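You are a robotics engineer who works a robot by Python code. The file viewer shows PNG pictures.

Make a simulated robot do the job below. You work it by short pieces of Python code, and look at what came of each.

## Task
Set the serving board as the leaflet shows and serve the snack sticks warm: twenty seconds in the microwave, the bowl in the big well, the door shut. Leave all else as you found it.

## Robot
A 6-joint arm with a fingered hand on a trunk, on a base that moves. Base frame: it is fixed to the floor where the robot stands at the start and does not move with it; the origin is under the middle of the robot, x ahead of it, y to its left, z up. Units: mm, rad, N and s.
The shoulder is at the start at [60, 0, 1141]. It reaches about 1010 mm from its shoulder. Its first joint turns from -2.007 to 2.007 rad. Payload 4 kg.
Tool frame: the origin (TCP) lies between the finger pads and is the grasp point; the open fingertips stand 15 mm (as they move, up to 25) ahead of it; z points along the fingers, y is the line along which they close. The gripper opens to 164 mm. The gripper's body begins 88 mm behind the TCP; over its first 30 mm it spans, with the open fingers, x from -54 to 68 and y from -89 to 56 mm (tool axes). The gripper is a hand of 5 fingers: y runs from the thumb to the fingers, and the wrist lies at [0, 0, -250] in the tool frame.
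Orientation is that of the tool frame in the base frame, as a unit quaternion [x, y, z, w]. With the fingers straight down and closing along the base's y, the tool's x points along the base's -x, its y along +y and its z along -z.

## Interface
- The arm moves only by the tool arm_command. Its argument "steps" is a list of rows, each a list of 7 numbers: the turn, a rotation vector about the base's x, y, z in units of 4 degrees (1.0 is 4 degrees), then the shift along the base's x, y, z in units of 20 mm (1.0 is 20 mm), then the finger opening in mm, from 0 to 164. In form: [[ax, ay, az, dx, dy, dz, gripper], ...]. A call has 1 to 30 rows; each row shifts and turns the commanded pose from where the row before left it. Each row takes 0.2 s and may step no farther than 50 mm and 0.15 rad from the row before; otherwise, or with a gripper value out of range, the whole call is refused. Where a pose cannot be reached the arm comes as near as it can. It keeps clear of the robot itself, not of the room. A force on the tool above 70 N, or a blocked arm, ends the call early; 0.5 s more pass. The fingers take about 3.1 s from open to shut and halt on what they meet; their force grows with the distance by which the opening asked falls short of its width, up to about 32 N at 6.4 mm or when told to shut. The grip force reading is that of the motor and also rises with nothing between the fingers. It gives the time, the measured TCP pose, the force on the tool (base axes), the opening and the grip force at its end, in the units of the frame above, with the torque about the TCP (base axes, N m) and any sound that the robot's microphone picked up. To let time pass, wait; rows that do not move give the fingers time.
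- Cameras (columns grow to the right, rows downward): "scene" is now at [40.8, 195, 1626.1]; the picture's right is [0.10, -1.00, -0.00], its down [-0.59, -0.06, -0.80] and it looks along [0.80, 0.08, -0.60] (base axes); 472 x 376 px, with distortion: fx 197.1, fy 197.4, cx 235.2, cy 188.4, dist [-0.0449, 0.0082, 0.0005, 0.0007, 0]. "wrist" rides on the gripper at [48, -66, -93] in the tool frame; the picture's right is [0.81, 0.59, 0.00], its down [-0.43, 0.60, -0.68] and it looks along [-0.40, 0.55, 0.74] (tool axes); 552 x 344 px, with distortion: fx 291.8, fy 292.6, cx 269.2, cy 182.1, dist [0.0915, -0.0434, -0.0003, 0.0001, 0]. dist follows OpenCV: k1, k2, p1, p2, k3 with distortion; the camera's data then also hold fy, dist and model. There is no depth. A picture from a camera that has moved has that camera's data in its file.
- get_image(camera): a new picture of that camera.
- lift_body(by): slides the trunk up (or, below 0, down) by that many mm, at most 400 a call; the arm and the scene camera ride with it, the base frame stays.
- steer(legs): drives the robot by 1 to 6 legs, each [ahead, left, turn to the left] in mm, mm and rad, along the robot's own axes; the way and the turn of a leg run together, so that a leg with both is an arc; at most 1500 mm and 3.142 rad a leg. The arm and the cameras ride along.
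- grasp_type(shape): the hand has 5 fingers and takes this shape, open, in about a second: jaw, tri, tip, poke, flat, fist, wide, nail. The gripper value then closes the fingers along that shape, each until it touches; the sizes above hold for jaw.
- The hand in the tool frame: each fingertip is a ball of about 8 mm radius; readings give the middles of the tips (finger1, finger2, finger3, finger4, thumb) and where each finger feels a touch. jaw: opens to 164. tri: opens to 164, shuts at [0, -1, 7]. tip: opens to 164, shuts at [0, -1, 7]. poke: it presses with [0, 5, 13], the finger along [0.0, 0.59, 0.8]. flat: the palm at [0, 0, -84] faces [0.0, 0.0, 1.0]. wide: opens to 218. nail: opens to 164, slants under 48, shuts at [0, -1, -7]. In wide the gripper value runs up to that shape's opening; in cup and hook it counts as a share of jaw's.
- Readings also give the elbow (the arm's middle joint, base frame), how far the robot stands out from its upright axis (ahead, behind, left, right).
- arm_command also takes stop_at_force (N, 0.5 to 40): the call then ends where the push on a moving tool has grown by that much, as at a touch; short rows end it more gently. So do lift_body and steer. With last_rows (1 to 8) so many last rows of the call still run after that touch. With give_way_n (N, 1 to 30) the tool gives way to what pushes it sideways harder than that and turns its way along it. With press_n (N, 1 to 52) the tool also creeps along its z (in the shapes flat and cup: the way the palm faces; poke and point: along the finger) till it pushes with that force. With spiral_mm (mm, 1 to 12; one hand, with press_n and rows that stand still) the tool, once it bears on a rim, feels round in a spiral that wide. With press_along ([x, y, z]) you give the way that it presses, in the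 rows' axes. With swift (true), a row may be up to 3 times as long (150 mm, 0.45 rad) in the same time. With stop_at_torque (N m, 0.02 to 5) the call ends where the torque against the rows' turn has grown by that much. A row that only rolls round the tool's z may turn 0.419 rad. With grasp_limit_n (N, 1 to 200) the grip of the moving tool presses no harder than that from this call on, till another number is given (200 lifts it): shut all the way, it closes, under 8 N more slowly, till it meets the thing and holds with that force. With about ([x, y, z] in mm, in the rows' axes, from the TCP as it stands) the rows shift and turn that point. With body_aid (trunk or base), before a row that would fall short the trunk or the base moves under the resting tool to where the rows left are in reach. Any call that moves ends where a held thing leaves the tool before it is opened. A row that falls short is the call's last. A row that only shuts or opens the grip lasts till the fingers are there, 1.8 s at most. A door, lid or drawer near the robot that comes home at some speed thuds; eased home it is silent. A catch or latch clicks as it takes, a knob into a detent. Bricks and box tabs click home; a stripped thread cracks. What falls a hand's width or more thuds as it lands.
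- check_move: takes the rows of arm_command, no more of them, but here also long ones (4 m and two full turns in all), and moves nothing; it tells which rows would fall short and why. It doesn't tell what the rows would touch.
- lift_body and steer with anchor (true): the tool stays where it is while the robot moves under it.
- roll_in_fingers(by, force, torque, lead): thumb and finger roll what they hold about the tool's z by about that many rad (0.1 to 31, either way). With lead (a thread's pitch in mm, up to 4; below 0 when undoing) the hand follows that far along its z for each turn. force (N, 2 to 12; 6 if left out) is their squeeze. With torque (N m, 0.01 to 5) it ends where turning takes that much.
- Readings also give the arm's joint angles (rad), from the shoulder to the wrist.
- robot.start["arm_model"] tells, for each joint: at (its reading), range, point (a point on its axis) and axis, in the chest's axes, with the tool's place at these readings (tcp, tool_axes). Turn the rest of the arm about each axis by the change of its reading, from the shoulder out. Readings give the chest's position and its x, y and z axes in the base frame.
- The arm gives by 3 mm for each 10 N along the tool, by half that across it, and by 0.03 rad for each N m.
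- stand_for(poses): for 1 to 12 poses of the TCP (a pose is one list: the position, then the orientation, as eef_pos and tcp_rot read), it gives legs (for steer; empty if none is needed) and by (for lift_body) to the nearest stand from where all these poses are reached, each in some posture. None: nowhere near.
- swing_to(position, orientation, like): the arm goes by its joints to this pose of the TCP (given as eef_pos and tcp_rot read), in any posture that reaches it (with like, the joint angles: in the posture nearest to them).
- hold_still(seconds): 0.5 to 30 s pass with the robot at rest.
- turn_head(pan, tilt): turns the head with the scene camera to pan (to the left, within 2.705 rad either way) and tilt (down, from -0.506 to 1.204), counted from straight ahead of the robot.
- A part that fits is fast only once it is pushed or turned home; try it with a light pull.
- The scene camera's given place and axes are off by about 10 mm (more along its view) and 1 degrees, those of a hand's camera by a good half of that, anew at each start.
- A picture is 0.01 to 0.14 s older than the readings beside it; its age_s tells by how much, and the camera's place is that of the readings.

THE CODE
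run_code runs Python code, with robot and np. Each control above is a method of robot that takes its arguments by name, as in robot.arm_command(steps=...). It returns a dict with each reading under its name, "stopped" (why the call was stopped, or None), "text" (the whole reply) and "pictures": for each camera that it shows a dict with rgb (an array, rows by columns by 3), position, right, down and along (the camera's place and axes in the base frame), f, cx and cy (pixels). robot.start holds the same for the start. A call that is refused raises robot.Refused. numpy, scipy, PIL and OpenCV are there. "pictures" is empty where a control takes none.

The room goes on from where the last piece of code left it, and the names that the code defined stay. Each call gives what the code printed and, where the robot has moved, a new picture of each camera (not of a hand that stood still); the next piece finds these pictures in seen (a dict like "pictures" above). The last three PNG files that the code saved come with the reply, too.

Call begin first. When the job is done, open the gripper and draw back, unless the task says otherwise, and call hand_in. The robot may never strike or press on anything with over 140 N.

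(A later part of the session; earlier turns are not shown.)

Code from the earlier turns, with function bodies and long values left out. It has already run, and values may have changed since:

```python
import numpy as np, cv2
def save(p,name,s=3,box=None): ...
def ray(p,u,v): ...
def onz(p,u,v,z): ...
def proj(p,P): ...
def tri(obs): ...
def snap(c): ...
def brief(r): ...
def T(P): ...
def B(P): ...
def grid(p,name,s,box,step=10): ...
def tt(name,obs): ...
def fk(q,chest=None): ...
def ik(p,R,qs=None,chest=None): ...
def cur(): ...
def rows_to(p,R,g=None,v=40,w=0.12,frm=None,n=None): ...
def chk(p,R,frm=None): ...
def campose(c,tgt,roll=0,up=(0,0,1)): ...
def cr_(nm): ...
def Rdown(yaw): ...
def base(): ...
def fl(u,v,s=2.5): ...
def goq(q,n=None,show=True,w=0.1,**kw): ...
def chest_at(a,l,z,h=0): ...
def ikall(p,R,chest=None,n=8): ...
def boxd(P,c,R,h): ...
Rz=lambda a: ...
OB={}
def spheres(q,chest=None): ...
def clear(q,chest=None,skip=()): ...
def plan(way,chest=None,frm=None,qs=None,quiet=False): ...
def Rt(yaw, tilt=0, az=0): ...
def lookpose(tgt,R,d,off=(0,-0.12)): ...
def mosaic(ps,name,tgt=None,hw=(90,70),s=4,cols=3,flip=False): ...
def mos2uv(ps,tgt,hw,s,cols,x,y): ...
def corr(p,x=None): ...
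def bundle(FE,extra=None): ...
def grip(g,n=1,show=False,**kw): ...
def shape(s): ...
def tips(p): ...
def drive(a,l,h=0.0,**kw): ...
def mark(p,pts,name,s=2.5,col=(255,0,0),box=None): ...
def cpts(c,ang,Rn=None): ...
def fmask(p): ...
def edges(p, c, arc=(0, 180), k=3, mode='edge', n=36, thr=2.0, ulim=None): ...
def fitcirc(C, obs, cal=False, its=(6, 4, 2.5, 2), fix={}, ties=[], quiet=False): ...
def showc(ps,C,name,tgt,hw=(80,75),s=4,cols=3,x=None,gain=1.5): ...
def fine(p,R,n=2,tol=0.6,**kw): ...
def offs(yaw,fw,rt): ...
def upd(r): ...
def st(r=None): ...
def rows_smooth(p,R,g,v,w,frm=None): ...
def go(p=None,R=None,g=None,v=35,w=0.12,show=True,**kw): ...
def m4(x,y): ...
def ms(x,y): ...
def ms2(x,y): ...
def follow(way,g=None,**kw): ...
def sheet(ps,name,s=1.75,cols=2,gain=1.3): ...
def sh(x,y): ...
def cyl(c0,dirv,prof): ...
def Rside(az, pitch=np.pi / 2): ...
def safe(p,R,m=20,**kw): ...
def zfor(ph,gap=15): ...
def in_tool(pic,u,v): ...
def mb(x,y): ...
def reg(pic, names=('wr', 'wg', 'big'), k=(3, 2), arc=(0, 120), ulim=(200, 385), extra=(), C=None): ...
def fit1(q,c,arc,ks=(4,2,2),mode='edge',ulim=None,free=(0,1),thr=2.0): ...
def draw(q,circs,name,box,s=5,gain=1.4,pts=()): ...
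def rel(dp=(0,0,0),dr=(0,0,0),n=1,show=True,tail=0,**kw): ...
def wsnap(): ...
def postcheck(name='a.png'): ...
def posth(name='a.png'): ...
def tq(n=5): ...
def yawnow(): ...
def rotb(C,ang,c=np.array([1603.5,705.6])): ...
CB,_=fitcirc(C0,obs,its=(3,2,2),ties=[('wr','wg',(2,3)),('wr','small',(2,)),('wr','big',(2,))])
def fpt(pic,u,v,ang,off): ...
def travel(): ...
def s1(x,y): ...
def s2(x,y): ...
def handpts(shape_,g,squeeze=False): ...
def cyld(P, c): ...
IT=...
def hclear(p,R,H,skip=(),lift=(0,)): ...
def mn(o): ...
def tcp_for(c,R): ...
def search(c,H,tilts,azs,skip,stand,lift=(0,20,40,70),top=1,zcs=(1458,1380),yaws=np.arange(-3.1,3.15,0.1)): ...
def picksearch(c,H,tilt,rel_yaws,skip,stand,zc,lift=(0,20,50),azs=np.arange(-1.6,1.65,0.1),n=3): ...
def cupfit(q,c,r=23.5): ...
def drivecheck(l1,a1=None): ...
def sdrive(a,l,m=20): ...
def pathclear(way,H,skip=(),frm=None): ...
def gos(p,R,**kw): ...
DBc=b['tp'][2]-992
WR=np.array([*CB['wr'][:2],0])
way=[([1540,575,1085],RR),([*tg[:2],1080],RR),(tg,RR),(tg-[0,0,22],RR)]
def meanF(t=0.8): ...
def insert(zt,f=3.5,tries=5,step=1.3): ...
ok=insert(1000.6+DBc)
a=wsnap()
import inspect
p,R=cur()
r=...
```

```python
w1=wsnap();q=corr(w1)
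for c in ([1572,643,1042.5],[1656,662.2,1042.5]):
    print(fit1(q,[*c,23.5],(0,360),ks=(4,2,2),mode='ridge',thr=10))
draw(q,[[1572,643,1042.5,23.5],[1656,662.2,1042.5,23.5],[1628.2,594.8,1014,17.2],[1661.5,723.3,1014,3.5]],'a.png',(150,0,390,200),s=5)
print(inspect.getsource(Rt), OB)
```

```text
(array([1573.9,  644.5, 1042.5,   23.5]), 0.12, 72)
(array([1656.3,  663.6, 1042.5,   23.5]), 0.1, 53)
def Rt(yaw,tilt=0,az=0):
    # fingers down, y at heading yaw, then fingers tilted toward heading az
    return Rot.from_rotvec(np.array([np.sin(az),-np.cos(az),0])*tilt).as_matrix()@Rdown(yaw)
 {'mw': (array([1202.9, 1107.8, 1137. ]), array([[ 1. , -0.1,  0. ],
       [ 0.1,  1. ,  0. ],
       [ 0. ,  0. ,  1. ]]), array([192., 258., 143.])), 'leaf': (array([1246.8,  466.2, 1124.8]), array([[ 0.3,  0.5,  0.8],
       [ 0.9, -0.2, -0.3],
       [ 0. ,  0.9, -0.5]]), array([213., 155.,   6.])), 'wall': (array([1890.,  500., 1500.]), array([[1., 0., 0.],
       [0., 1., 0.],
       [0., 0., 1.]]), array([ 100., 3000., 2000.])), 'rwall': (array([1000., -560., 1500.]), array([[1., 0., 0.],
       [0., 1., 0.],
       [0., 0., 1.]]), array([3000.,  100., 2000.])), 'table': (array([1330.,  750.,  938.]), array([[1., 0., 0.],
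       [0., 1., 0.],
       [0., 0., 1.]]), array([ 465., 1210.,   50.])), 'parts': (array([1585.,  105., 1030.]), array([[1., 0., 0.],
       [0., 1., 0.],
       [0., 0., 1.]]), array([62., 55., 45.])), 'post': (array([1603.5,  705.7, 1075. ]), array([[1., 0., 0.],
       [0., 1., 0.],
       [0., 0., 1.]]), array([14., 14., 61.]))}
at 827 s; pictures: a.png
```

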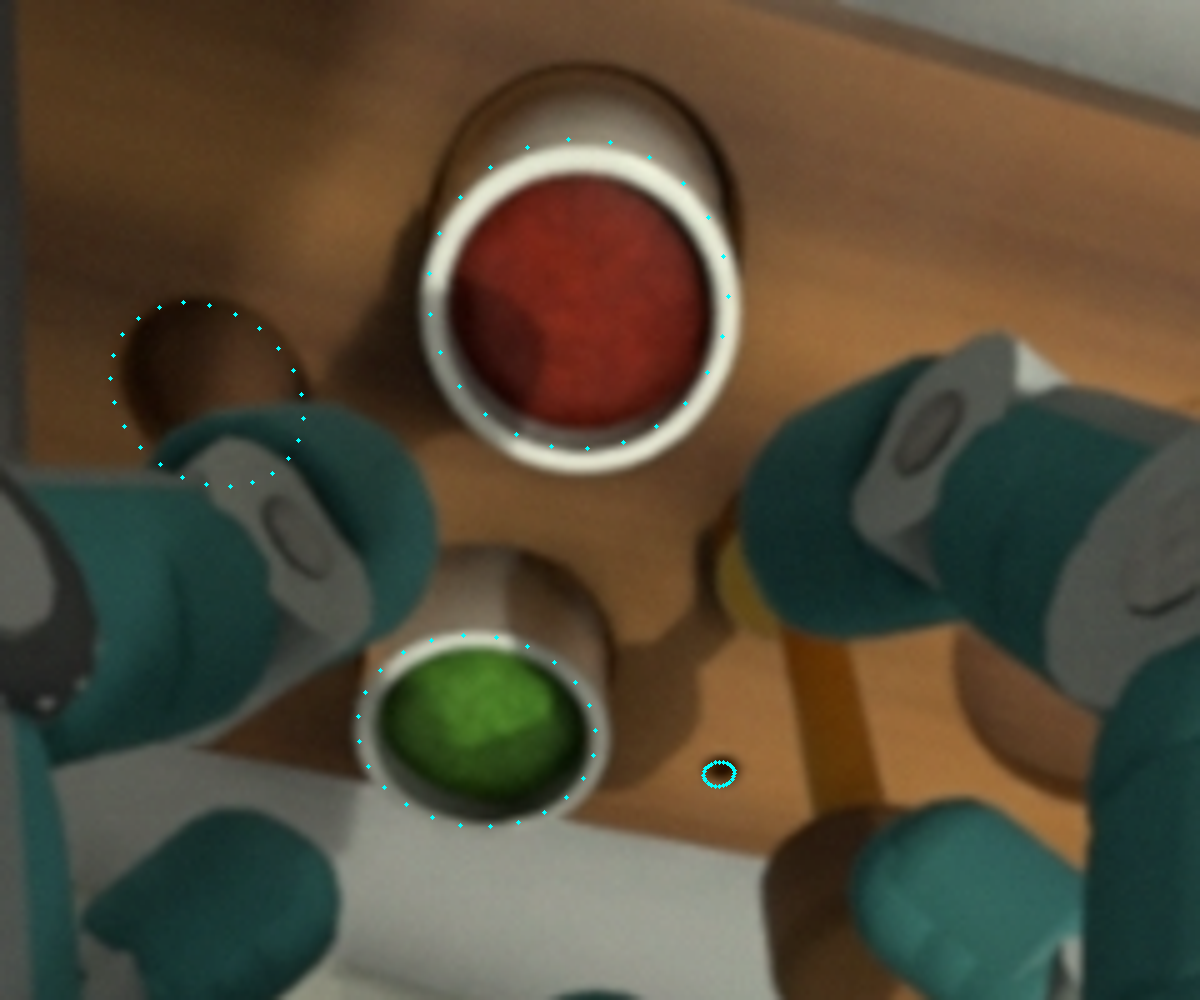

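```python
RC=np.array([1573.8,644.3,1042.5]);GC=np.array([1656.3,663.1,1042.5])
IT['rc']=[[*RC[:2],1001,1043,25]];IT['gc']=[[*GC[:2],1001,1043,25]]
H=handpts('jaw',28)
print('red');search([*RC[:2],1058],H,(0,),(0,),('rc',),(816,660),top=3,zcs=(1377,1458,1330))
print('green');search([*GC[:2],1058],H,(0,0.1,0.15,0.2),(0,0.4,0.8),('gc',),(816,660),top=2,zcs=(1377,1458,1330))
print('pick green');search([1640.9,234.5,1010],H,(0.1,0.15,0.2),(0,0.2),('gl','tray'),(816,150),top=2,zcs=(1377,1458,1330))
```

```text
red
0 0 [(12.9, 1.1, 'post', 1), (12.7, 2.4, 'post', 3), (12.0, -0.1, 'post', 1)] [(0, 1.0, 1.02, 88), (0, 0.91, 0.94, 98), (0, 1.02, 1.08, 80)]
green
0 0 [(13.4, 1.2, 'post', 0), (13.4, -1.3, 'post', 4)] [(18, 0.21, 1.36, 40), (26, 0.21, 1.23, 64), (16, 0.22, 1.41, 27)]
0.1 0 [(9.3, 2.4, 'post', 2), (9.1, -1.4, 'post', 3)] [(0, 0.36, 1.22, 55), (7, 0.21, 1.17, 62), (0, 0.43, 1.25, 48)]
0.1 0.4 [(10.7, -1.4, 'post', 3), (10.0, 1.1, 'post', 0)] [(0, 0.25, 1.28, 42), (9, 0.21, 1.17, 61), (0, 0.37, 1.28, 42)]
0.1 0.8 [(12.0, -1.4, 'post', 3), (11.4, 2.4, 'post', 2)] [(4, 0.21, 1.31, 38), (13, 0.21, 1.19, 61), (2, 0.21, 1.38, 23)]
0.15 0 [(7.4, 1.1, 'post', 1), (7.1, -2.7, 'post', 2)] [(0, 0.6, 1.05, 75), (0, 0.39, 1.04, 77), (0, 0.64, 1.1, 67)]
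0.15 0.4 [(9.4, -2.7, 'post', 2), (8.0, 1.1, 'post', 1)] [(0, 0.56, 1.09, 72), (0, 0.26, 1.12, 64), (0, 0.6, 1.13, 62)]
0.15 0.8 [(11.3, -2.7, 'post', 2), (10.9, 1.1, 'post', 1)] [(0, 0.38, 1.21, 54), (7, 0.21, 1.17, 59), (0, 0.44, 1.24, 47)]
0.2 0 [(5.7, 2.3, 'post', 2), (4.5, -2.7, 'post', 3)] [(0, 0.74, 0.93, 81), (0, 0.61, 0.89, 89), (0, 0.77, 0.98, 71)]
0.2 0.4 [(7.3, -1.5, 'post', 3), (7.1, 2.3, 'post', 2)] [(0, 0.7, 0.97, 77), (0, 0.55, 0.93, 84), (0, 0.73, 1.02, 68)]
0.2 0.8 [(11.3, 2.3, 'post', 2), (10.1, -2.7, 'post', 3)] [(0, 0.55, 1.1, 69), (0, 0.21, 1.15, 57), (0, 0.59, 1.14, 59)]
pick green
0.1 0 [(33.2, -0.7, 'rl', 4), (32.8, 1.8, 'flag', 6)] [(0, 0.48, 1.1, 53), (7, 0.21, 1.11, 48), (0, 0.57, 1.12, 47)]
0.1 0.2 [(33.4, -0.7, 'rl', 4), (32.7, 3.1, 'rl', 2)] [(0, 0.48, 1.1, 55), (7, 0.21, 1.11, 49), (0, 0.57, 1.12, 48)]
0.15 0 [(32.2, 1.8, 'rl', 0), (32.0, -0.7, 'rl', 4)] [(0, 0.66, 0.96, 79), (0, 0.38, 0.99, 71), (0, 0.72, 0.99, 68)]
0.15 0.2 [(32.3, -0.7, 'rl', 4), (31.5, 3.1, 'rl', 2)] [(0, 0.66, 0.96, 80), (0, 0.38, 0.99, 72), (0, 0.72, 0.99, 70)]
0.2 0 [(30.6, 1.8, 'rl', 0), (30.4, -0.7, 'rl', 4)] [(0, 0.78, 0.85, 94), (0, 0.6, 0.83, 100), (0, 0.84, 0.89, 82)]
0.2 0.2 [(30.9, -0.7, 'rl', 3), (30.6, 1.8, 'rl', 0)] [(0, 0.79, 0.85, 96), (0, 0.6, 0.83, 102), (0, 0.84, 0.89, 84)]
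at 827 s; pictures: none, as the robot has not moved
```

```python
safe([1545,560,1175],Rt(1.1),v=20)
sdrive(802,190);sdrive(816,150)
print(base());st()
p,R=cur()
safe([1553.8,241.9,1175],Rt(1.1),v=20)
safe([1553.8,241.9,1075],Rt(1.1),v=15)
w2=wsnap()
draw(corr(w2),[[1553.8,241.9,997.4,25.7],[1553.8,241.9,1015,7.6],[1640.9,234.5,997.4,25.7],[1640.9,234.5,1015,7.6]],'a.png',(120,20,420,300),s=4)
```

```text
t=829.2 p=[1546.2  560.4 1177.6] z=[0.0, 0.0, -1.0] y=[0.446, 0.895, 0.0] F=[ 0.2  0.2 -0.5] M=[0.0, 0.05, 0.0] gap=57.8 gf=0.0 q=[0.155, 0.86, 0.0, 1.182, 0.002, 1.098, -1.262]
base (array([810.9, 191.8]), 0.026) None 2.9
base (array([812.1, 148. ]), -0.004) None 1.4
(array([812.1, 148. ]), -0.004)
t=833.5 p=[1536.3   42.8 1175.6] z=[-0.002, 0.002, -1.0] y=[0.451, 0.892, 0.001] F=[ 0.5 -0.3 -0.4] M=[-0.01, 0.01, -0.01] gap=57.8 gf=0.0 q=[0.155, 0.86, 0.0, 1.182, 0.002, 1.096, -1.26]
t=836.7 p=[1554.3  241.3 1174.6] z=[-0.0, -0.002, -1.0] y=[0.451, 0.892, -0.002] F=[-0.5  0.5 -0.1] M=[0.04, -0.04, 0.01] gap=57.8 gf=0.0 q=[-0.136, 0.915, 0.0, 1.091, 0.002, 1.134, -0.969]
t=839.2 p=[1553.3  243.9 1075.8] z=[-0.0, -0.002, -1.0] y=[0.451, 0.892, -0.002] F=[-0.6 -0.3 -0.2] M=[0.0, 0.02, 0.01] gap=57.8 gf=0.1 q=[-0.138, 1.056, 0.0, 1.093, 0.002, 0.991, -0.967]
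at 839 s; pictures: scene, wrist, a.png
```

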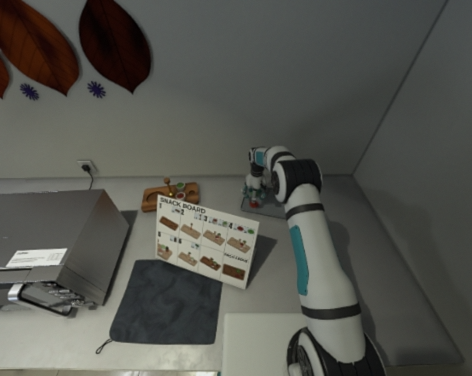

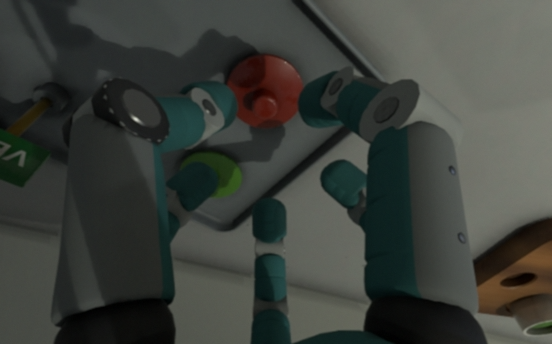

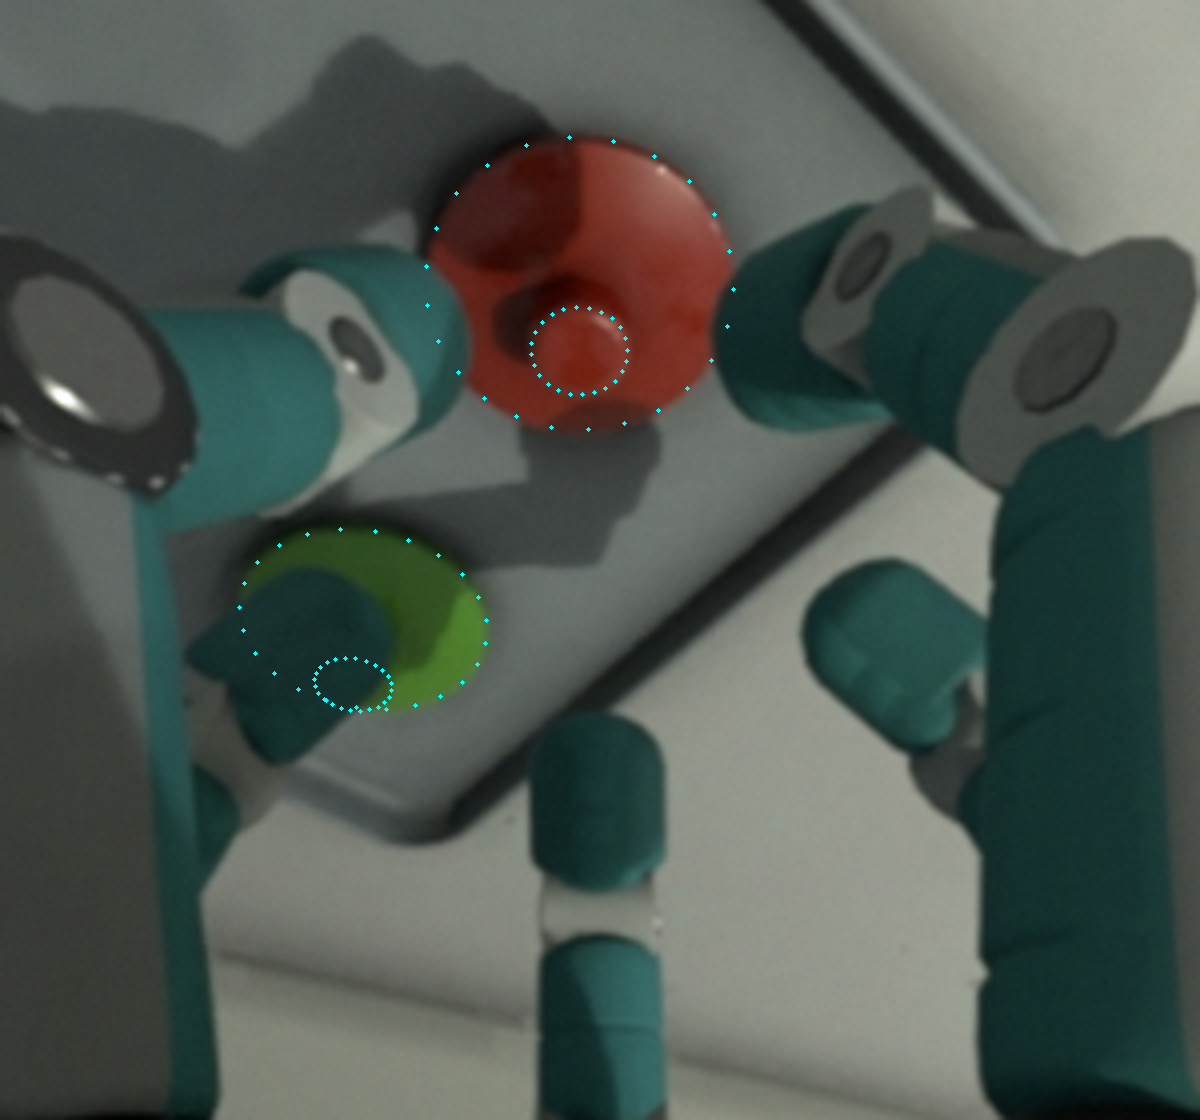

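```python
grip(28,2,grasp_limit_n=4)
fine([1553.8,241.9,1040],Rt(1.1),v=12)
w3=wsnap();q=corr(w3)
fine([1553.8,241.9,1026],Rt(1.1),v=6,stop_at_force=3)
r=rel([0,0,-14],n=20,stop_at_force=1.5)
print(meanF());st()
draw(q,[[1553.8,241.9,997.4,25.7],[1553.8,241.9,1015,7.6]],'a.png',(170,40,370,240),s=5)
```

```text
t=843.4 p=[1555.6  239.9 1040.2] z=[0.008, -0.003, -1.0] y=[0.451, 0.892, 0.001] F=[ 0.4 -0.4  0. ] M=[0.0, 0.02, -0.01] gap=27.5 gf=0.1 q=[-0.134, 1.117, 0.0, 1.079, -0.002, 0.937, -0.967]
t=845.6 p=[1553.4  239.8 1025.9] z=[0.007, 0.007, -1.0] y=[0.461, 0.887, 0.01] F=[ 0.2 -0.4 -0.4] M=[0.0, 0.0, -0.01] gap=27.5 gf=0.0 q=[-0.134, 1.143, 0.0, 1.068, 0.007, 0.925, -0.965]
   !! 849.1 stopped in row 15: the force on the tool changed by as much as was asked; the commanded pose now lies on the row's line, as far along as the tool got
t=849.1 p=[1553.5  242.2 1017.2] z=[0.002, 0.004, -1.0] y=[0.459, 0.888, 0.004] F=[ 0.3 -0.2  1.6] M=[-0.0, -0.02, 0.03] gap=27.5 gf=0.0 q=[-0.136, 1.159, 0.0, 1.061, 0.007, 0.915, -0.963]
   >> touch: [-, -, -, [-17.7, -9.0, 16.3], -]
[-0.   0.   0.3]
t=849.9 p=[1551.8  242.5 1017.4] z=[0.007, 0.005, -1.0] y=[0.461, 0.887, 0.008] F=[ 0.5 -0.3  0.7] M=[-0.01, -0.0, 0.02] gap=27.5 gf=0.1 q=[-0.136, 1.155, 0.0, 1.066, 0.007, 0.911, -0.963]
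   >> mean force: [-0.01, 0.03, 0.31]
   >> touch: [-, -, [-16.1, 13.9, 16.2], [-19.1, -8.9, 15.8], -]
at 850 s; pictures: scene, wrist, a.png
```

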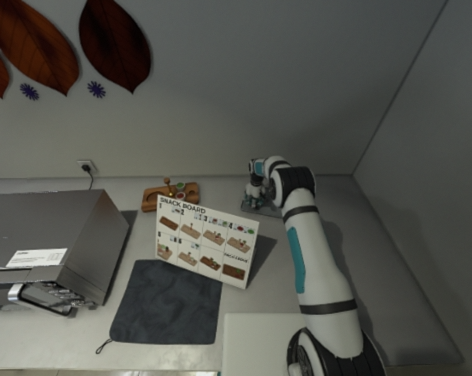

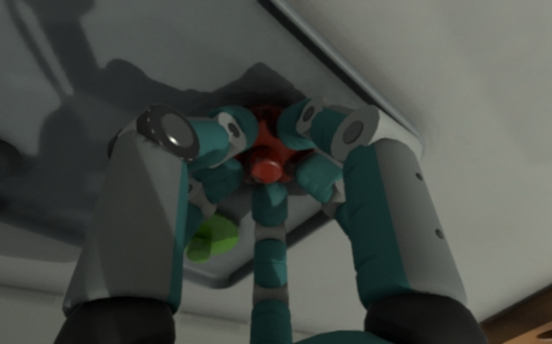

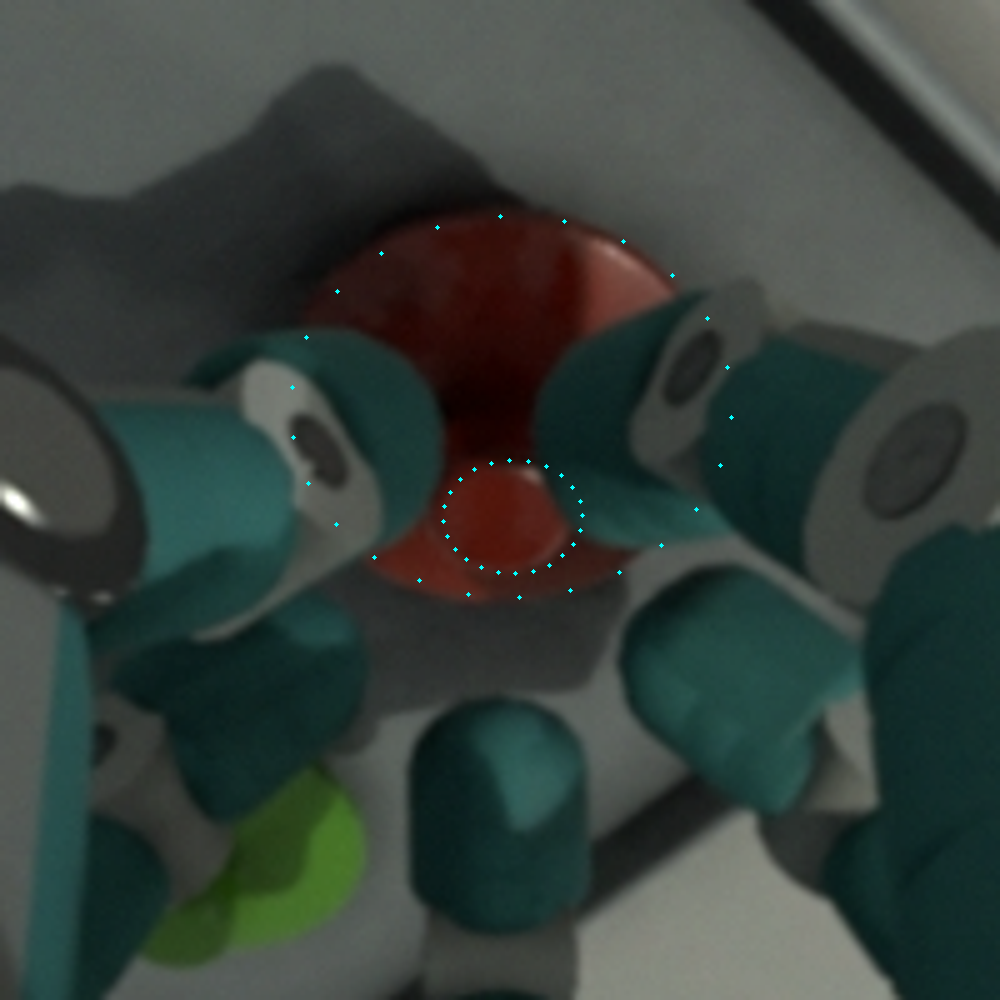

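```python
rel([0,0,2.0],tail=1)
grip(0,3,show=True,grasp_limit_n=4)
grip(0,2,show=True,grasp_limit_n=10)
rel([0,0,25],n=10)
w4=wsnap()
sheet([w4],'a.png',s=3,cols=1,gain=1.6)
```

```text
t=850.5 p=[1552.7  241.3 1021. ] z=[0.005, 0.006, -1.0] y=[0.459, 0.888, 0.007] F=[ 0.1 -0.8  0. ] M=[-0.03, -0.01, 0.03] gap=27.5 gf=0.0 q=[-0.136, 1.154, 0.0, 1.066, 0.007, 0.916, -0.963]
t=852.0 p=[1552.8  241.4 1020.9] z=[0.005, 0.006, -1.0] y=[0.461, 0.887, 0.007] F=[-0.8 -1.   0.4] M=[0.0, 0.0, -0.02] gap=9.0 gf=3.7 q=[-0.136, 1.154, 0.0, 1.065, 0.007, 0.916, -0.963]
   >> mean force: [-0.04, 0.09, 0.91]
   >> touch: [[8.1, -3.0, 9.1], [5.3, 6.5, 7.0], [-5.0, 6.8, 9.0], [-7.6, -1.6, 7.1], [0.3, -7.3, 7.0]]
t=852.7 p=[1552.7  241.3 1020.8] z=[0.004, 0.004, -1.0] y=[0.463, 0.886, 0.005] F=[ 0.1 -0.7  0.4] M=[-0.01, 0.01, -0.02] gap=9.0 gf=10.1 q=[-0.136, 1.154, 0.0, 1.066, 0.007, 0.916, -0.963]
   >> mean force: [-0.28, 0.09, 0.18]
   >> touch: [[7.6, -3.1, 9.3], [4.9, 6.2, 7.5], [-5.1, 5.3, 7.6], [-8.1, -1.8, 7.6], [0.3, -7.9, 7.4]]
t=855.0 p=[1552.8  241.4 1046.4] z=[0.005, 0.006, -1.0] y=[0.457, 0.889, 0.007] F=[-0.3 -0.5  0.3] M=[0.02, -0.0, 0.0] gap=9.0 gf=10.0 q=[-0.136, 1.101, 0.0, 1.093, 0.007, 0.941, -0.963]
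   >> touch: [[8.2, -3.0, 9.1], [5.0, 6.2, 6.0], [-4.7, 5.6, 7.8], [-7.7, -2.1, 7.6], [0.0, -8.4, 6.8]]
at 855 s; pictures: scene, wrist, a.png
```

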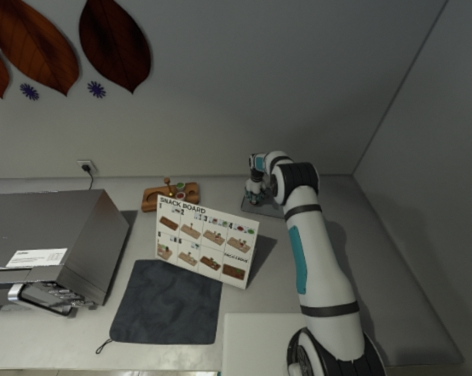

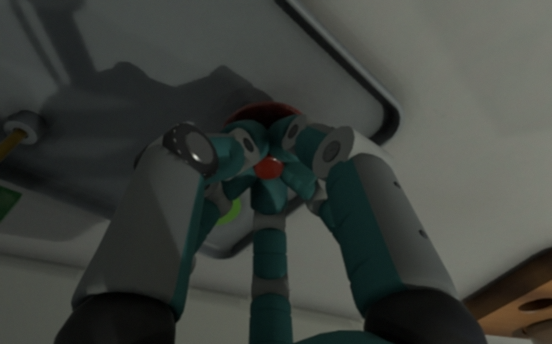

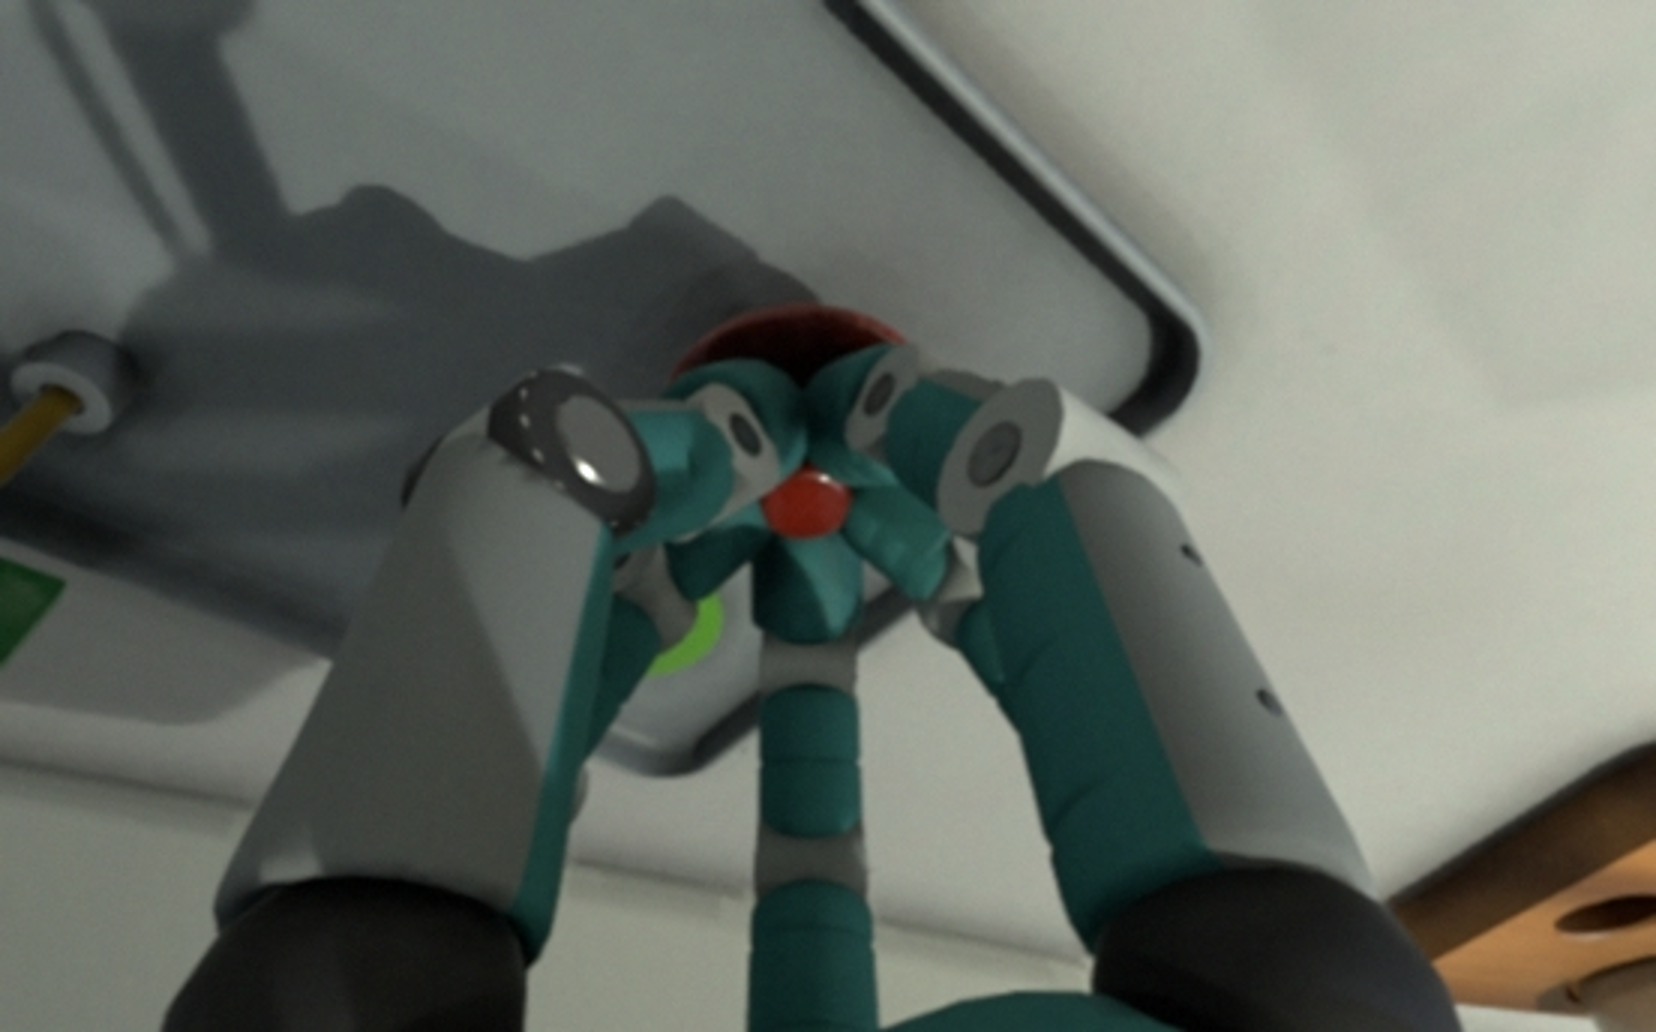

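```python
q=corr(w4)
c=w4['tp']+w4['tR']@[0,0,23.4];k=w4['tp']+w4['tR']@[0,0,5.8]
draw(q,[[*c,25.7],[*k,7.6]],'a.png',(190,70,350,230),s=6,gain=2)
rel([0,0,-21],n=10,show=False)
rel([0,0,-7],n=12,stop_at_force=1.5)
grip(0,1,grasp_limit_n=4);grip(18,2,show=True)
r=rel([0,0,-6],n=12,stop_at_force=1.2)
rel([0,0,0.6],tail=1)
grip(0,3,show=True,grasp_limit_n=4)
grip(0,2,show=True,grasp_limit_n=10)
rel([0,0,25],n=10)
w5=wsnap();q=corr(w5)
c=w5['tp']+w5['tR']@[0,0,21];k=w5['tp']+w5['tR']@[0,0,3.4]
draw(q,[[*c,25.7],[*k,7.6]],'b.png',(190,70,350,230),s=6,gain=2)
```

```text
!! 859.7 stopped in row 10: the force on the tool changed by as much as was asked; the commanded pose now lies on the row's line, as far along as the tool got
t=859.7 p=[1553.   241.2 1020.3] z=[0.003, 0.008, -1.0] y=[0.461, 0.887, 0.008] F=[-0.3 -0.3  1.4] M=[-0.01, 0.01, -0.01] gap=9.0 gf=10.1 q=[-0.134, 1.154, 0.0, 1.066, 0.007, 0.916, -0.965]
   >> touch: [[8.3, -3.2, 9.3], [5.4, 5.7, 6.7], [-4.9, 6.5, 8.1], [-7.7, -2.7, 7.2], [0.7, -8.1, 6.3]]
t=861.8 p=[1552.5  240.8 1018.4] z=[0.004, 0.004, -1.0] y=[0.463, 0.886, 0.005] F=[ 0.7  0.3 -0.2] M=[0.02, -0.02, 0.03] gap=17.4 gf=0.1 q=[-0.134, 1.152, 0.0, 1.07, 0.007, 0.913, -0.965]
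   >> mean force: [-0.18, 0.04, 0.48]
   !! 862.9 stopped in row 3: the force on the tool changed by as much as was asked; the commanded pose now lies on the row's line, as far along as the tool got
t=862.9 p=[1554.1  241.3 1017.8] z=[0.004, 0.004, -1.0] y=[0.463, 0.886, 0.005] F=[ 0.2 -0.1  0.7] M=[-0.01, 0.01, 0.01] gap=17.1 gf=0.1 q=[-0.134, 1.155, 0.0, 1.065, 0.007, 0.915, -0.965]
   >> touch: [-, -, -, [-14.3, -7.8, 16.2], -]
t=863.4 p=[1554.   241.2 1020.2] z=[0.004, 0.004, -1.0] y=[0.463, 0.886, 0.005] F=[ 0.9 -0.2 -0.2] M=[-0.03, 0.02, 0.01] gap=17.1 gf=0.2 q=[-0.134, 1.154, 0.0, 1.065, 0.007, 0.915, -0.965]
t=864.4 p=[1554.1  241.1 1020.2] z=[0.005, 0.008, -1.0] y=[0.461, 0.887, 0.009] F=[ 0.2 -0.   0.4] M=[0.01, -0.02, 0.02] gap=10.2 gf=4.0 q=[-0.134, 1.154, 0.0, 1.065, 0.007, 0.915, -0.965]
   >> mean force: [-0.16, 0.01, 0.48]
   >> touch: [[7.2, -3.1, 7.1], [5.6, 6.6, 8.8], [-5.0, 5.9, 6.1], [-7.6, -3.0, 8.4], [-0.4, -7.6, 6.7]]
t=865.1 p=[1554.1  241.1 1020.2] z=[0.003, 0.006, -1.0] y=[0.461, 0.887, 0.006] F=[-0.1  0.1  0.5] M=[-0.03, -0.01, 0.0] gap=10.2 gf=9.8 q=[-0.134, 1.154, 0.0, 1.066, 0.007, 0.915, -0.965]
   >> mean force: [0.1, 0.13, -0.23]
   >> touch: [[8.2, -2.1, 6.6], [5.6, 7.3, 8.3], [-4.3, 7.1, 7.1], [-8.2, -2.4, 7.5], [0.4, -7.9, 7.6]]
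t=867.5 p=[1551.5  241.6 1045.3] z=[0.005, 0.006, -1.0] y=[0.459, 0.888, 0.007] F=[ 0.3  0.8 -1. ] M=[0.04, -0.02, -0.01] gap=10.8 gf=10.5 q=[-0.134, 1.105, 0.0, 1.089, 0.007, 0.941, -0.965]
   >> touch: [[7.9, -3.3, 6.5], [4.6, 7.3, 7.9], [-4.9, 6.1, 7.4], [-8.9, -3.1, 8.1], [-0.3, -8.5, 7.0]]
at 868 s; pictures: scene, wrist, a.png, b.png
```

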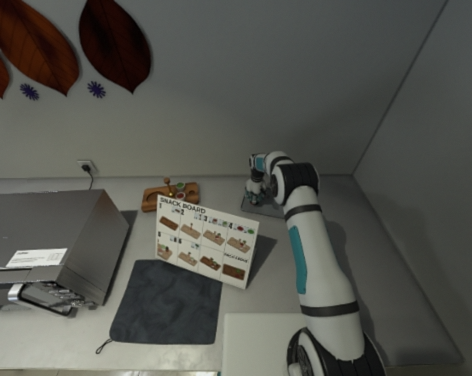

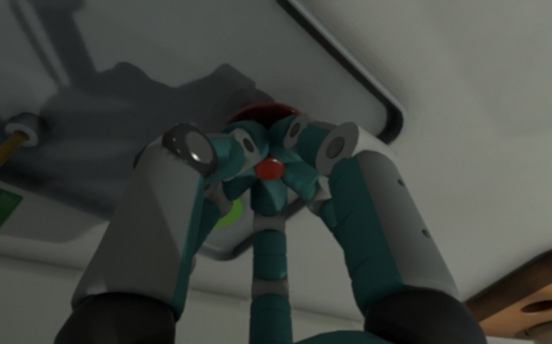

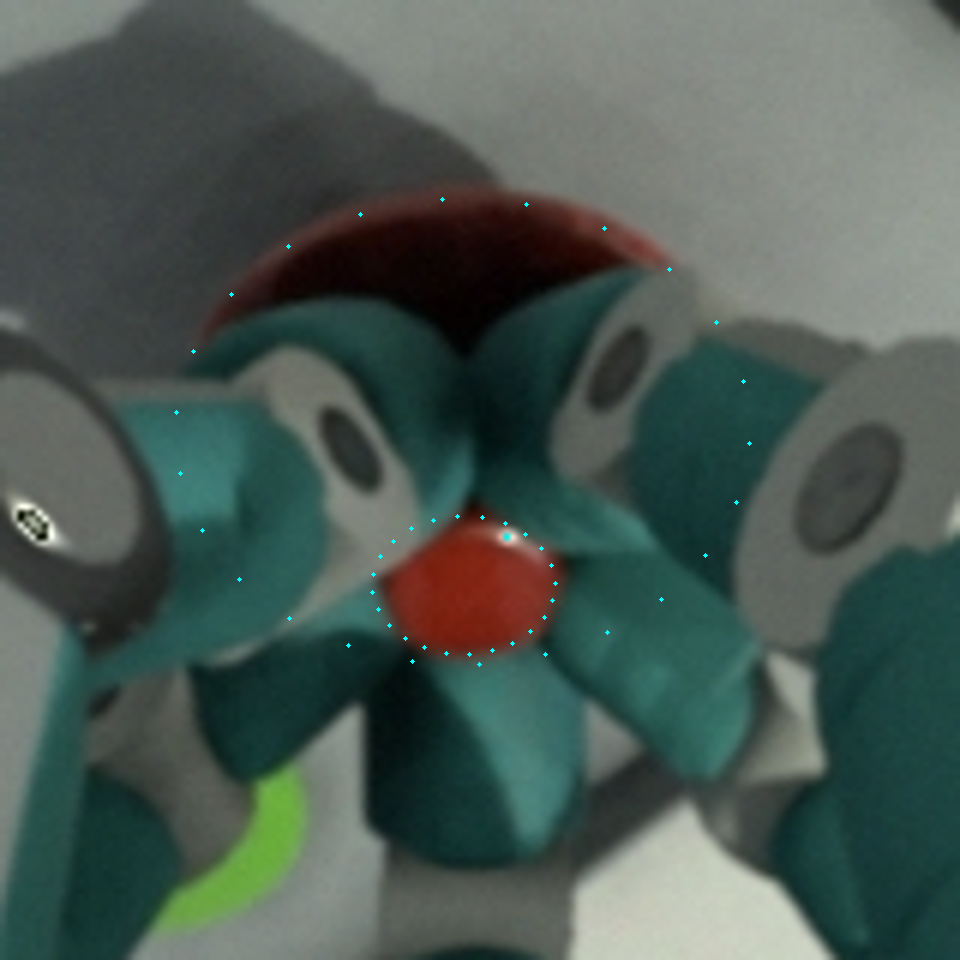

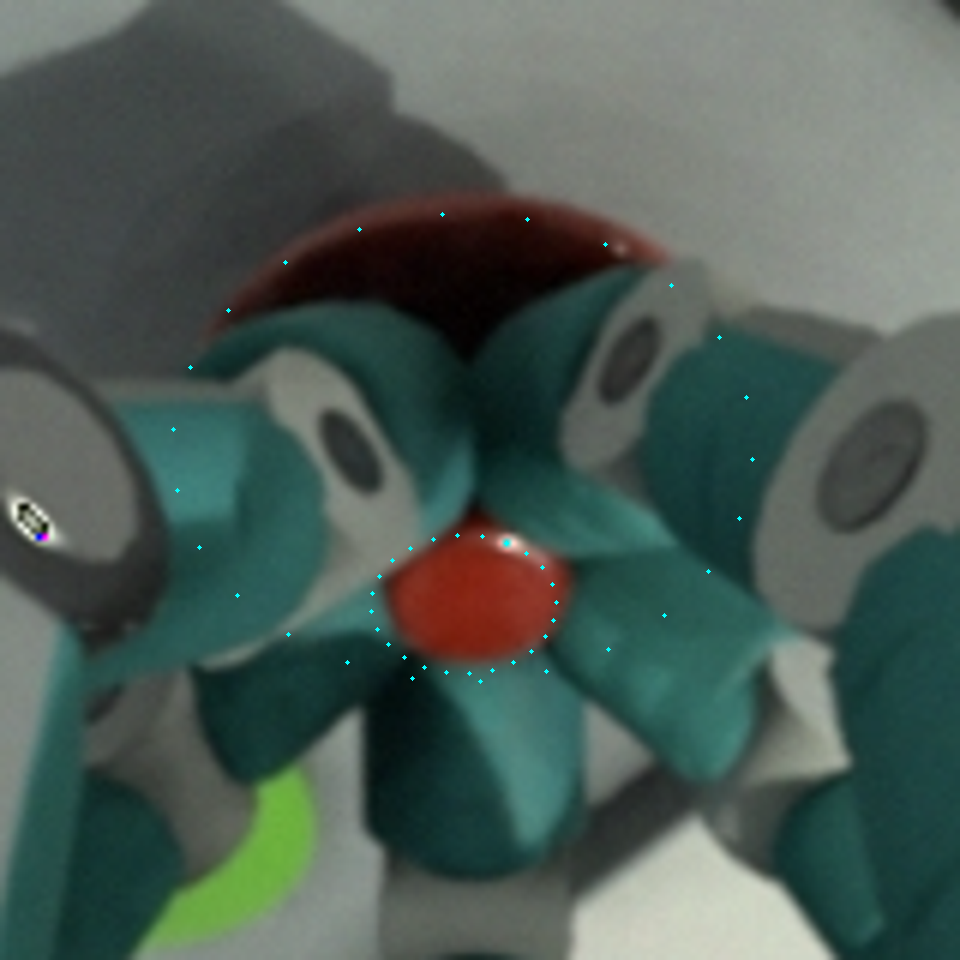

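```python
safe([1550,242,1100],Rt(1.1),v=8,show=False)
safe([1530,50,1115],Rt(1.1),v=12,show=False)
sdrive(802,630);sdrive(816,660);st()
H=handpts('jaw',12)
way=[([1560,600,1100],Rt(1.1)),([*RC[:2],1095],Rt(1.1))]
print(pathclear(way,H));plan(way)
```

```text
plan err 0.0 [0.15, 0.93, 0.0, 1.23, 0.0, 0.98, -1.25] {'table': (99, 'f1'), 'parts': (16, 'f4')}
Traceback (most recent call last):
  File "code113", line 2, in <module>
    safe([1530,50,1115],Rt(1.1),v=12,show=False)
    ~~~~^^^^^^^^^^^^^^^^^^^^^^^^^^^^^^^^^^^^^^^^
  File "code63", line 4, in safe
    if e>2 or c<m: plan([(p,R)]);raise RuntimeError('unsafe move %s'%np.array(p))
                                 ^^^^^^^^^^^^^^^^^^^^^^^^^^^^^^^^^^^^^^^^^^^^^^^^
RuntimeError: unsafe move [1530   50 1115]
at 870 s; pictures: scene, wrist
```

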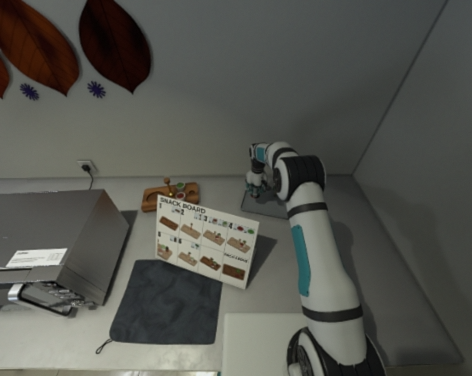

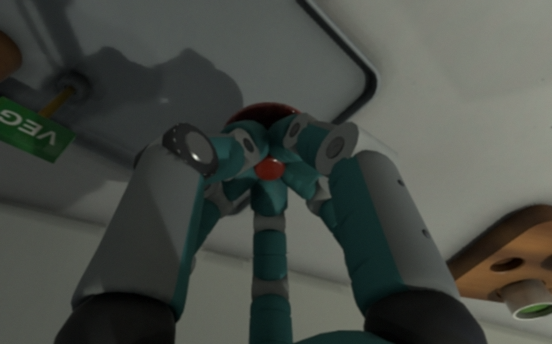

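```python
OB['parts']=(np.array([1620.,97,1030]),np.eye(3),np.array([20.,48,38]))
safe([1540,50,1130],Rt(1.1),v=12,show=False)
sdrive(802,630);sdrive(816,660);st()
H=handpts('jaw',12)
way=[([1560,610,1105],Rt(1.1)),([*RC[:2],1095],Rt(1.1))]
print(pathclear(way,H));plan(way)
way=[([RC[0],RC[1]-5,1175],Rt(1.1)),([*RC[:2],1095],Rt(1.1))]
print(pathclear(way,H));plan(way)
```

```text
base (array([793.6, 627.9]), 0.017) None 3.1
base (array([819. , 661.4]), -0.007) None 1.5
t=879.7 p=[1551.3  564.7 1128.4] z=[0.002, 0.002, -1.0] y=[0.454, 0.891, 0.003] F=[0.3 0.2 0.2] M=[0.01, 0.0, -0.01] gap=10.9 gf=10.0 q=[0.143, 0.932, 0.0, 1.182, 0.005, 1.026, -1.25]
   >> touch: [[7.1, -3.3, 6.4], [4.5, 7.3, 7.6], [-6.2, 5.9, 7.0], [-7.6, -1.5, 7.4], [0.0, -8.2, 6.8]]
{'post': (13.6, 1), 'rc': (37.0, 0)}
plan err 0.0 [0.02, 1.04, 0.0, 1.07, 0.0, 1.03, -1.13] {'leaf': (91, 'cam'), 'table': (90, 'f2'), 'post': (11, 'f1')}
{'post': (13.6, 1), 'rc': (37.0, 0)}
plan err 0.0 [0.02, 1.04, 0.0, 1.07, 0.0, 1.03, -1.13] {'leaf': (86, 'cam'), 'table': (90, 'f2'), 'post': (11, 'f1')}
at 880 s; pictures: scene, wrist
```

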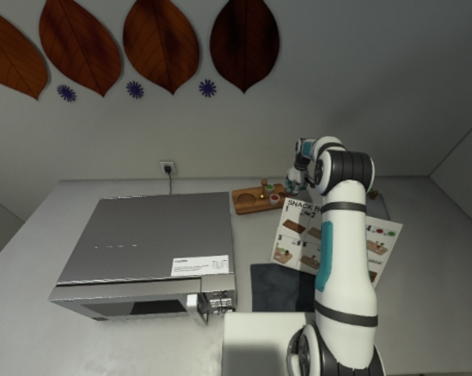

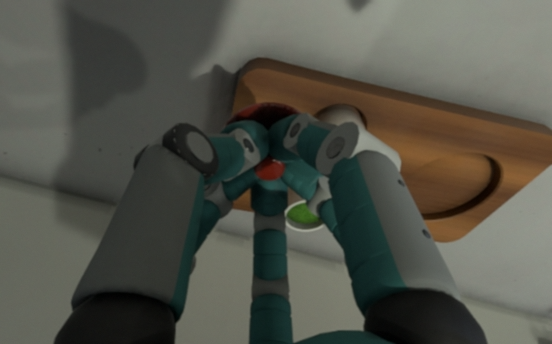

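```python
w6=wsnap();q=corr(w6)
draw(q,[[*RC,25],[*GC,23.5],[1583.4,793.7,1014,51]],'a.png',(220,50,520,260),s=4)
print(fit1(q,[*GC,23.5],(0,360),ks=(4,2,2),mode='ridge',thr=10))
gos([1560,610,1110],Rt(1.1),v=10,stop_at_force=4)
gos([*RC[:2],1110],Rt(1.1),v=8,stop_at_force=4);st()
w7=wsnap();q=corr(w7)
draw(q,[[*RC,25],[*RC[:2],1014,25],[*GC,23.5],[1583.4,793.7,1014,51]],'b.png',(170,20,370,220),s=5)
```

```text
(array([1655. ,  663.8, 1042.5,   23.5]), 0.32, 46)
t=884.1 p=[1572.8  643.2 1109.8] z=[0.0, 0.002, -1.0] y=[0.455, 0.89, 0.002] F=[0.3 0.1 0.3] M=[-0.03, 0.01, -0.02] gap=10.9 gf=10.0 q=[0.024, 1.009, 0.0, 1.091, 0.003, 1.038, -1.129]
   >> touch: [[6.8, -2.7, 6.3], [5.4, 6.6, 7.7], [-4.3, 6.9, 6.8], [-8.2, -1.7, 7.3], [0.3, -6.5, 6.9]]
at 884 s; pictures: scene, wrist, a.png, b.png
```

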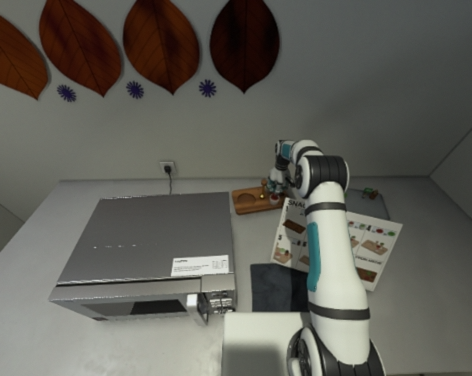

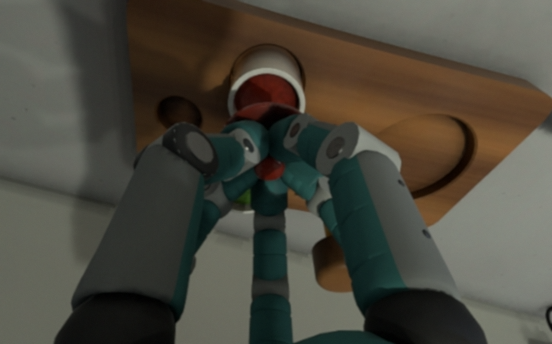

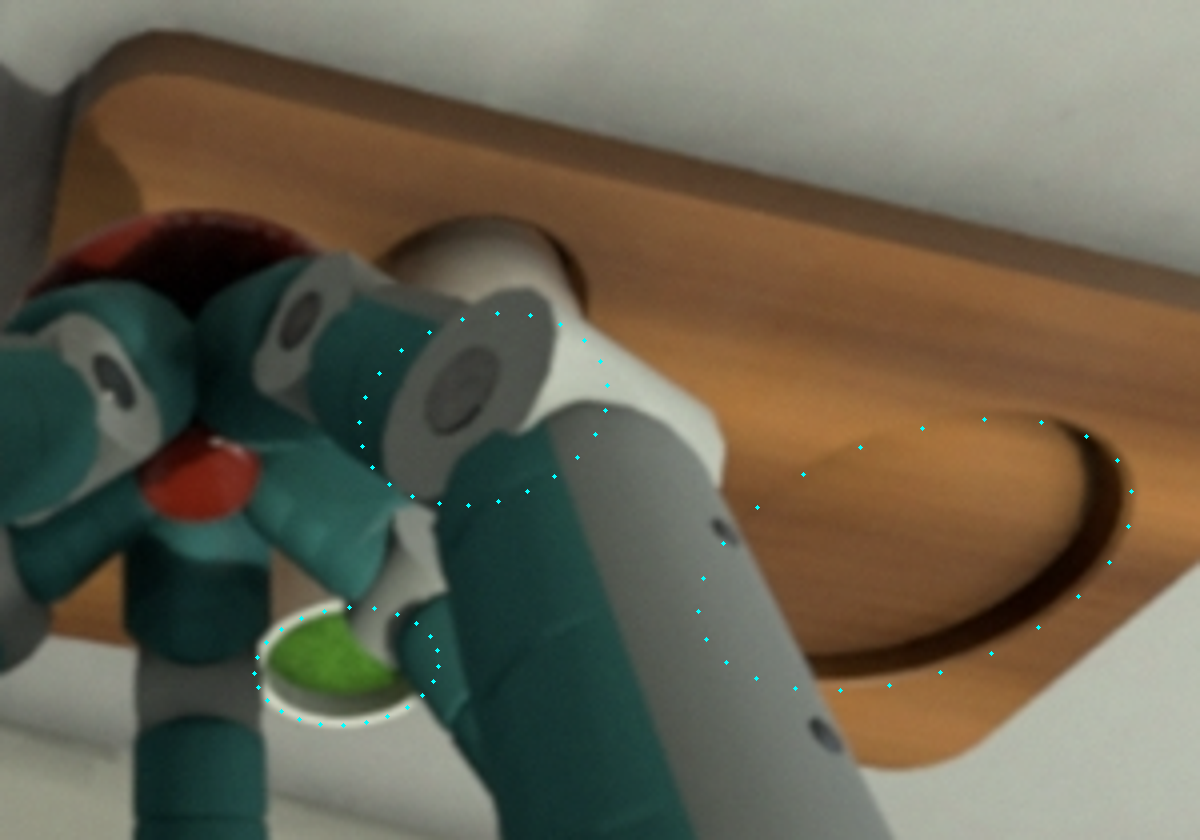

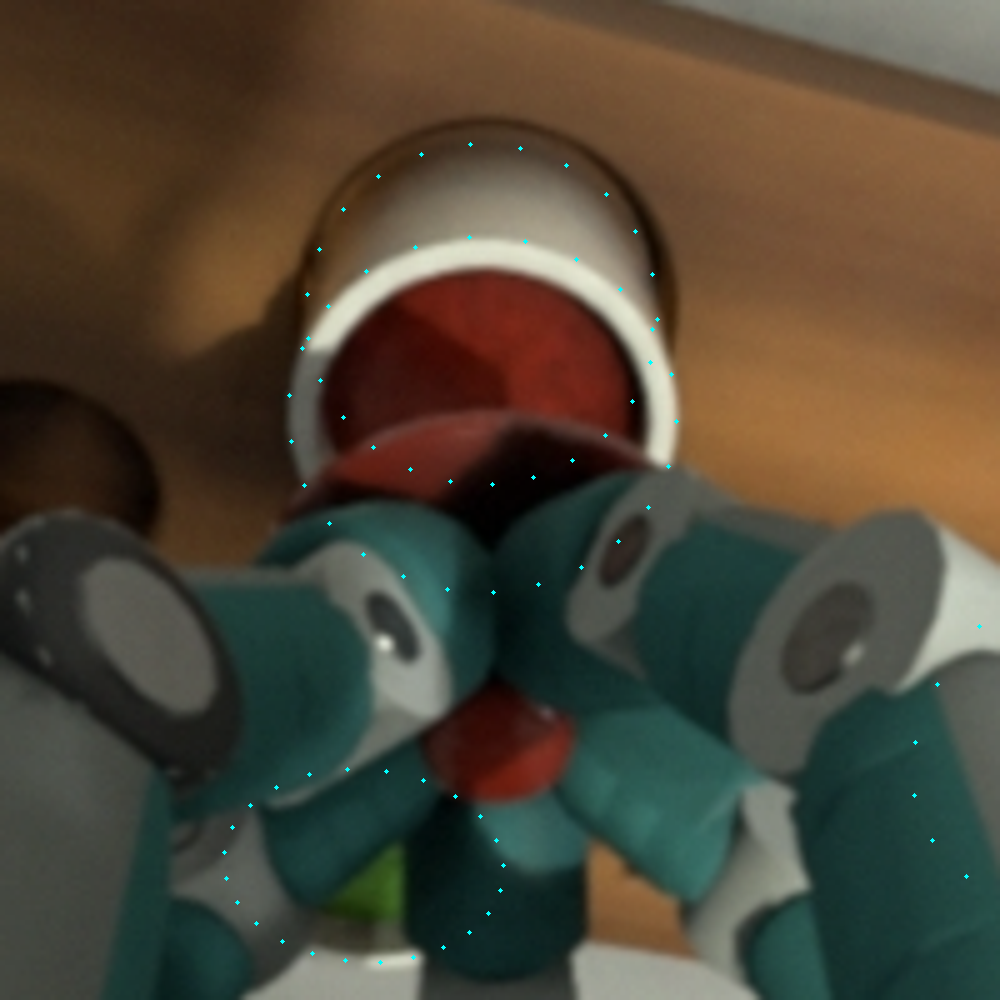

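```python
gos([RC[0]+0.5,RC[1]-0.2,1078],Rt(1.1),v=6,stop_at_force=3);st()
w8=wsnap();q=corr(w8)
print(w8['tp'],cupfit(q,RC))
c=w8['tp']+w8['tR']@[0,0,22.7];print(fit1(q,[*c,25.7],(0,360),ks=(3,2),ulim=(235,300),thr=3),c)
draw(q,[[*RC,25],[*c,25.7]],'b.png',(190,40,350,200),s=6)
```

```text
t=885.8 p=[1574.1  644.1 1076.4] z=[-0.002, 0.002, -1.0] y=[0.455, 0.89, 0.001] F=[-0.3  0.3  0.1] M=[-0.01, -0.01, 0.02] gap=10.8 gf=10.1 q=[0.024, 1.07, 0.0, 1.066, 0.003, 1.005, -1.129]
   >> touch: [[8.0, -3.3, 7.5], [5.2, 7.3, 8.1], [-4.7, 5.2, 7.4], [-8.1, -1.9, 7.2], [0.1, -6.8, 7.5]]
[1575.2  643.9 1076.9] (array([1572.3,  644. , 1042.5,   23.5]), 0.51, 16)
(array([1573.7,  644.4, 1054.2,   25.7]), 0.28, 26) [1575.2  644.  1054.2]
at 886 s; pictures: scene, wrist, b.png
```

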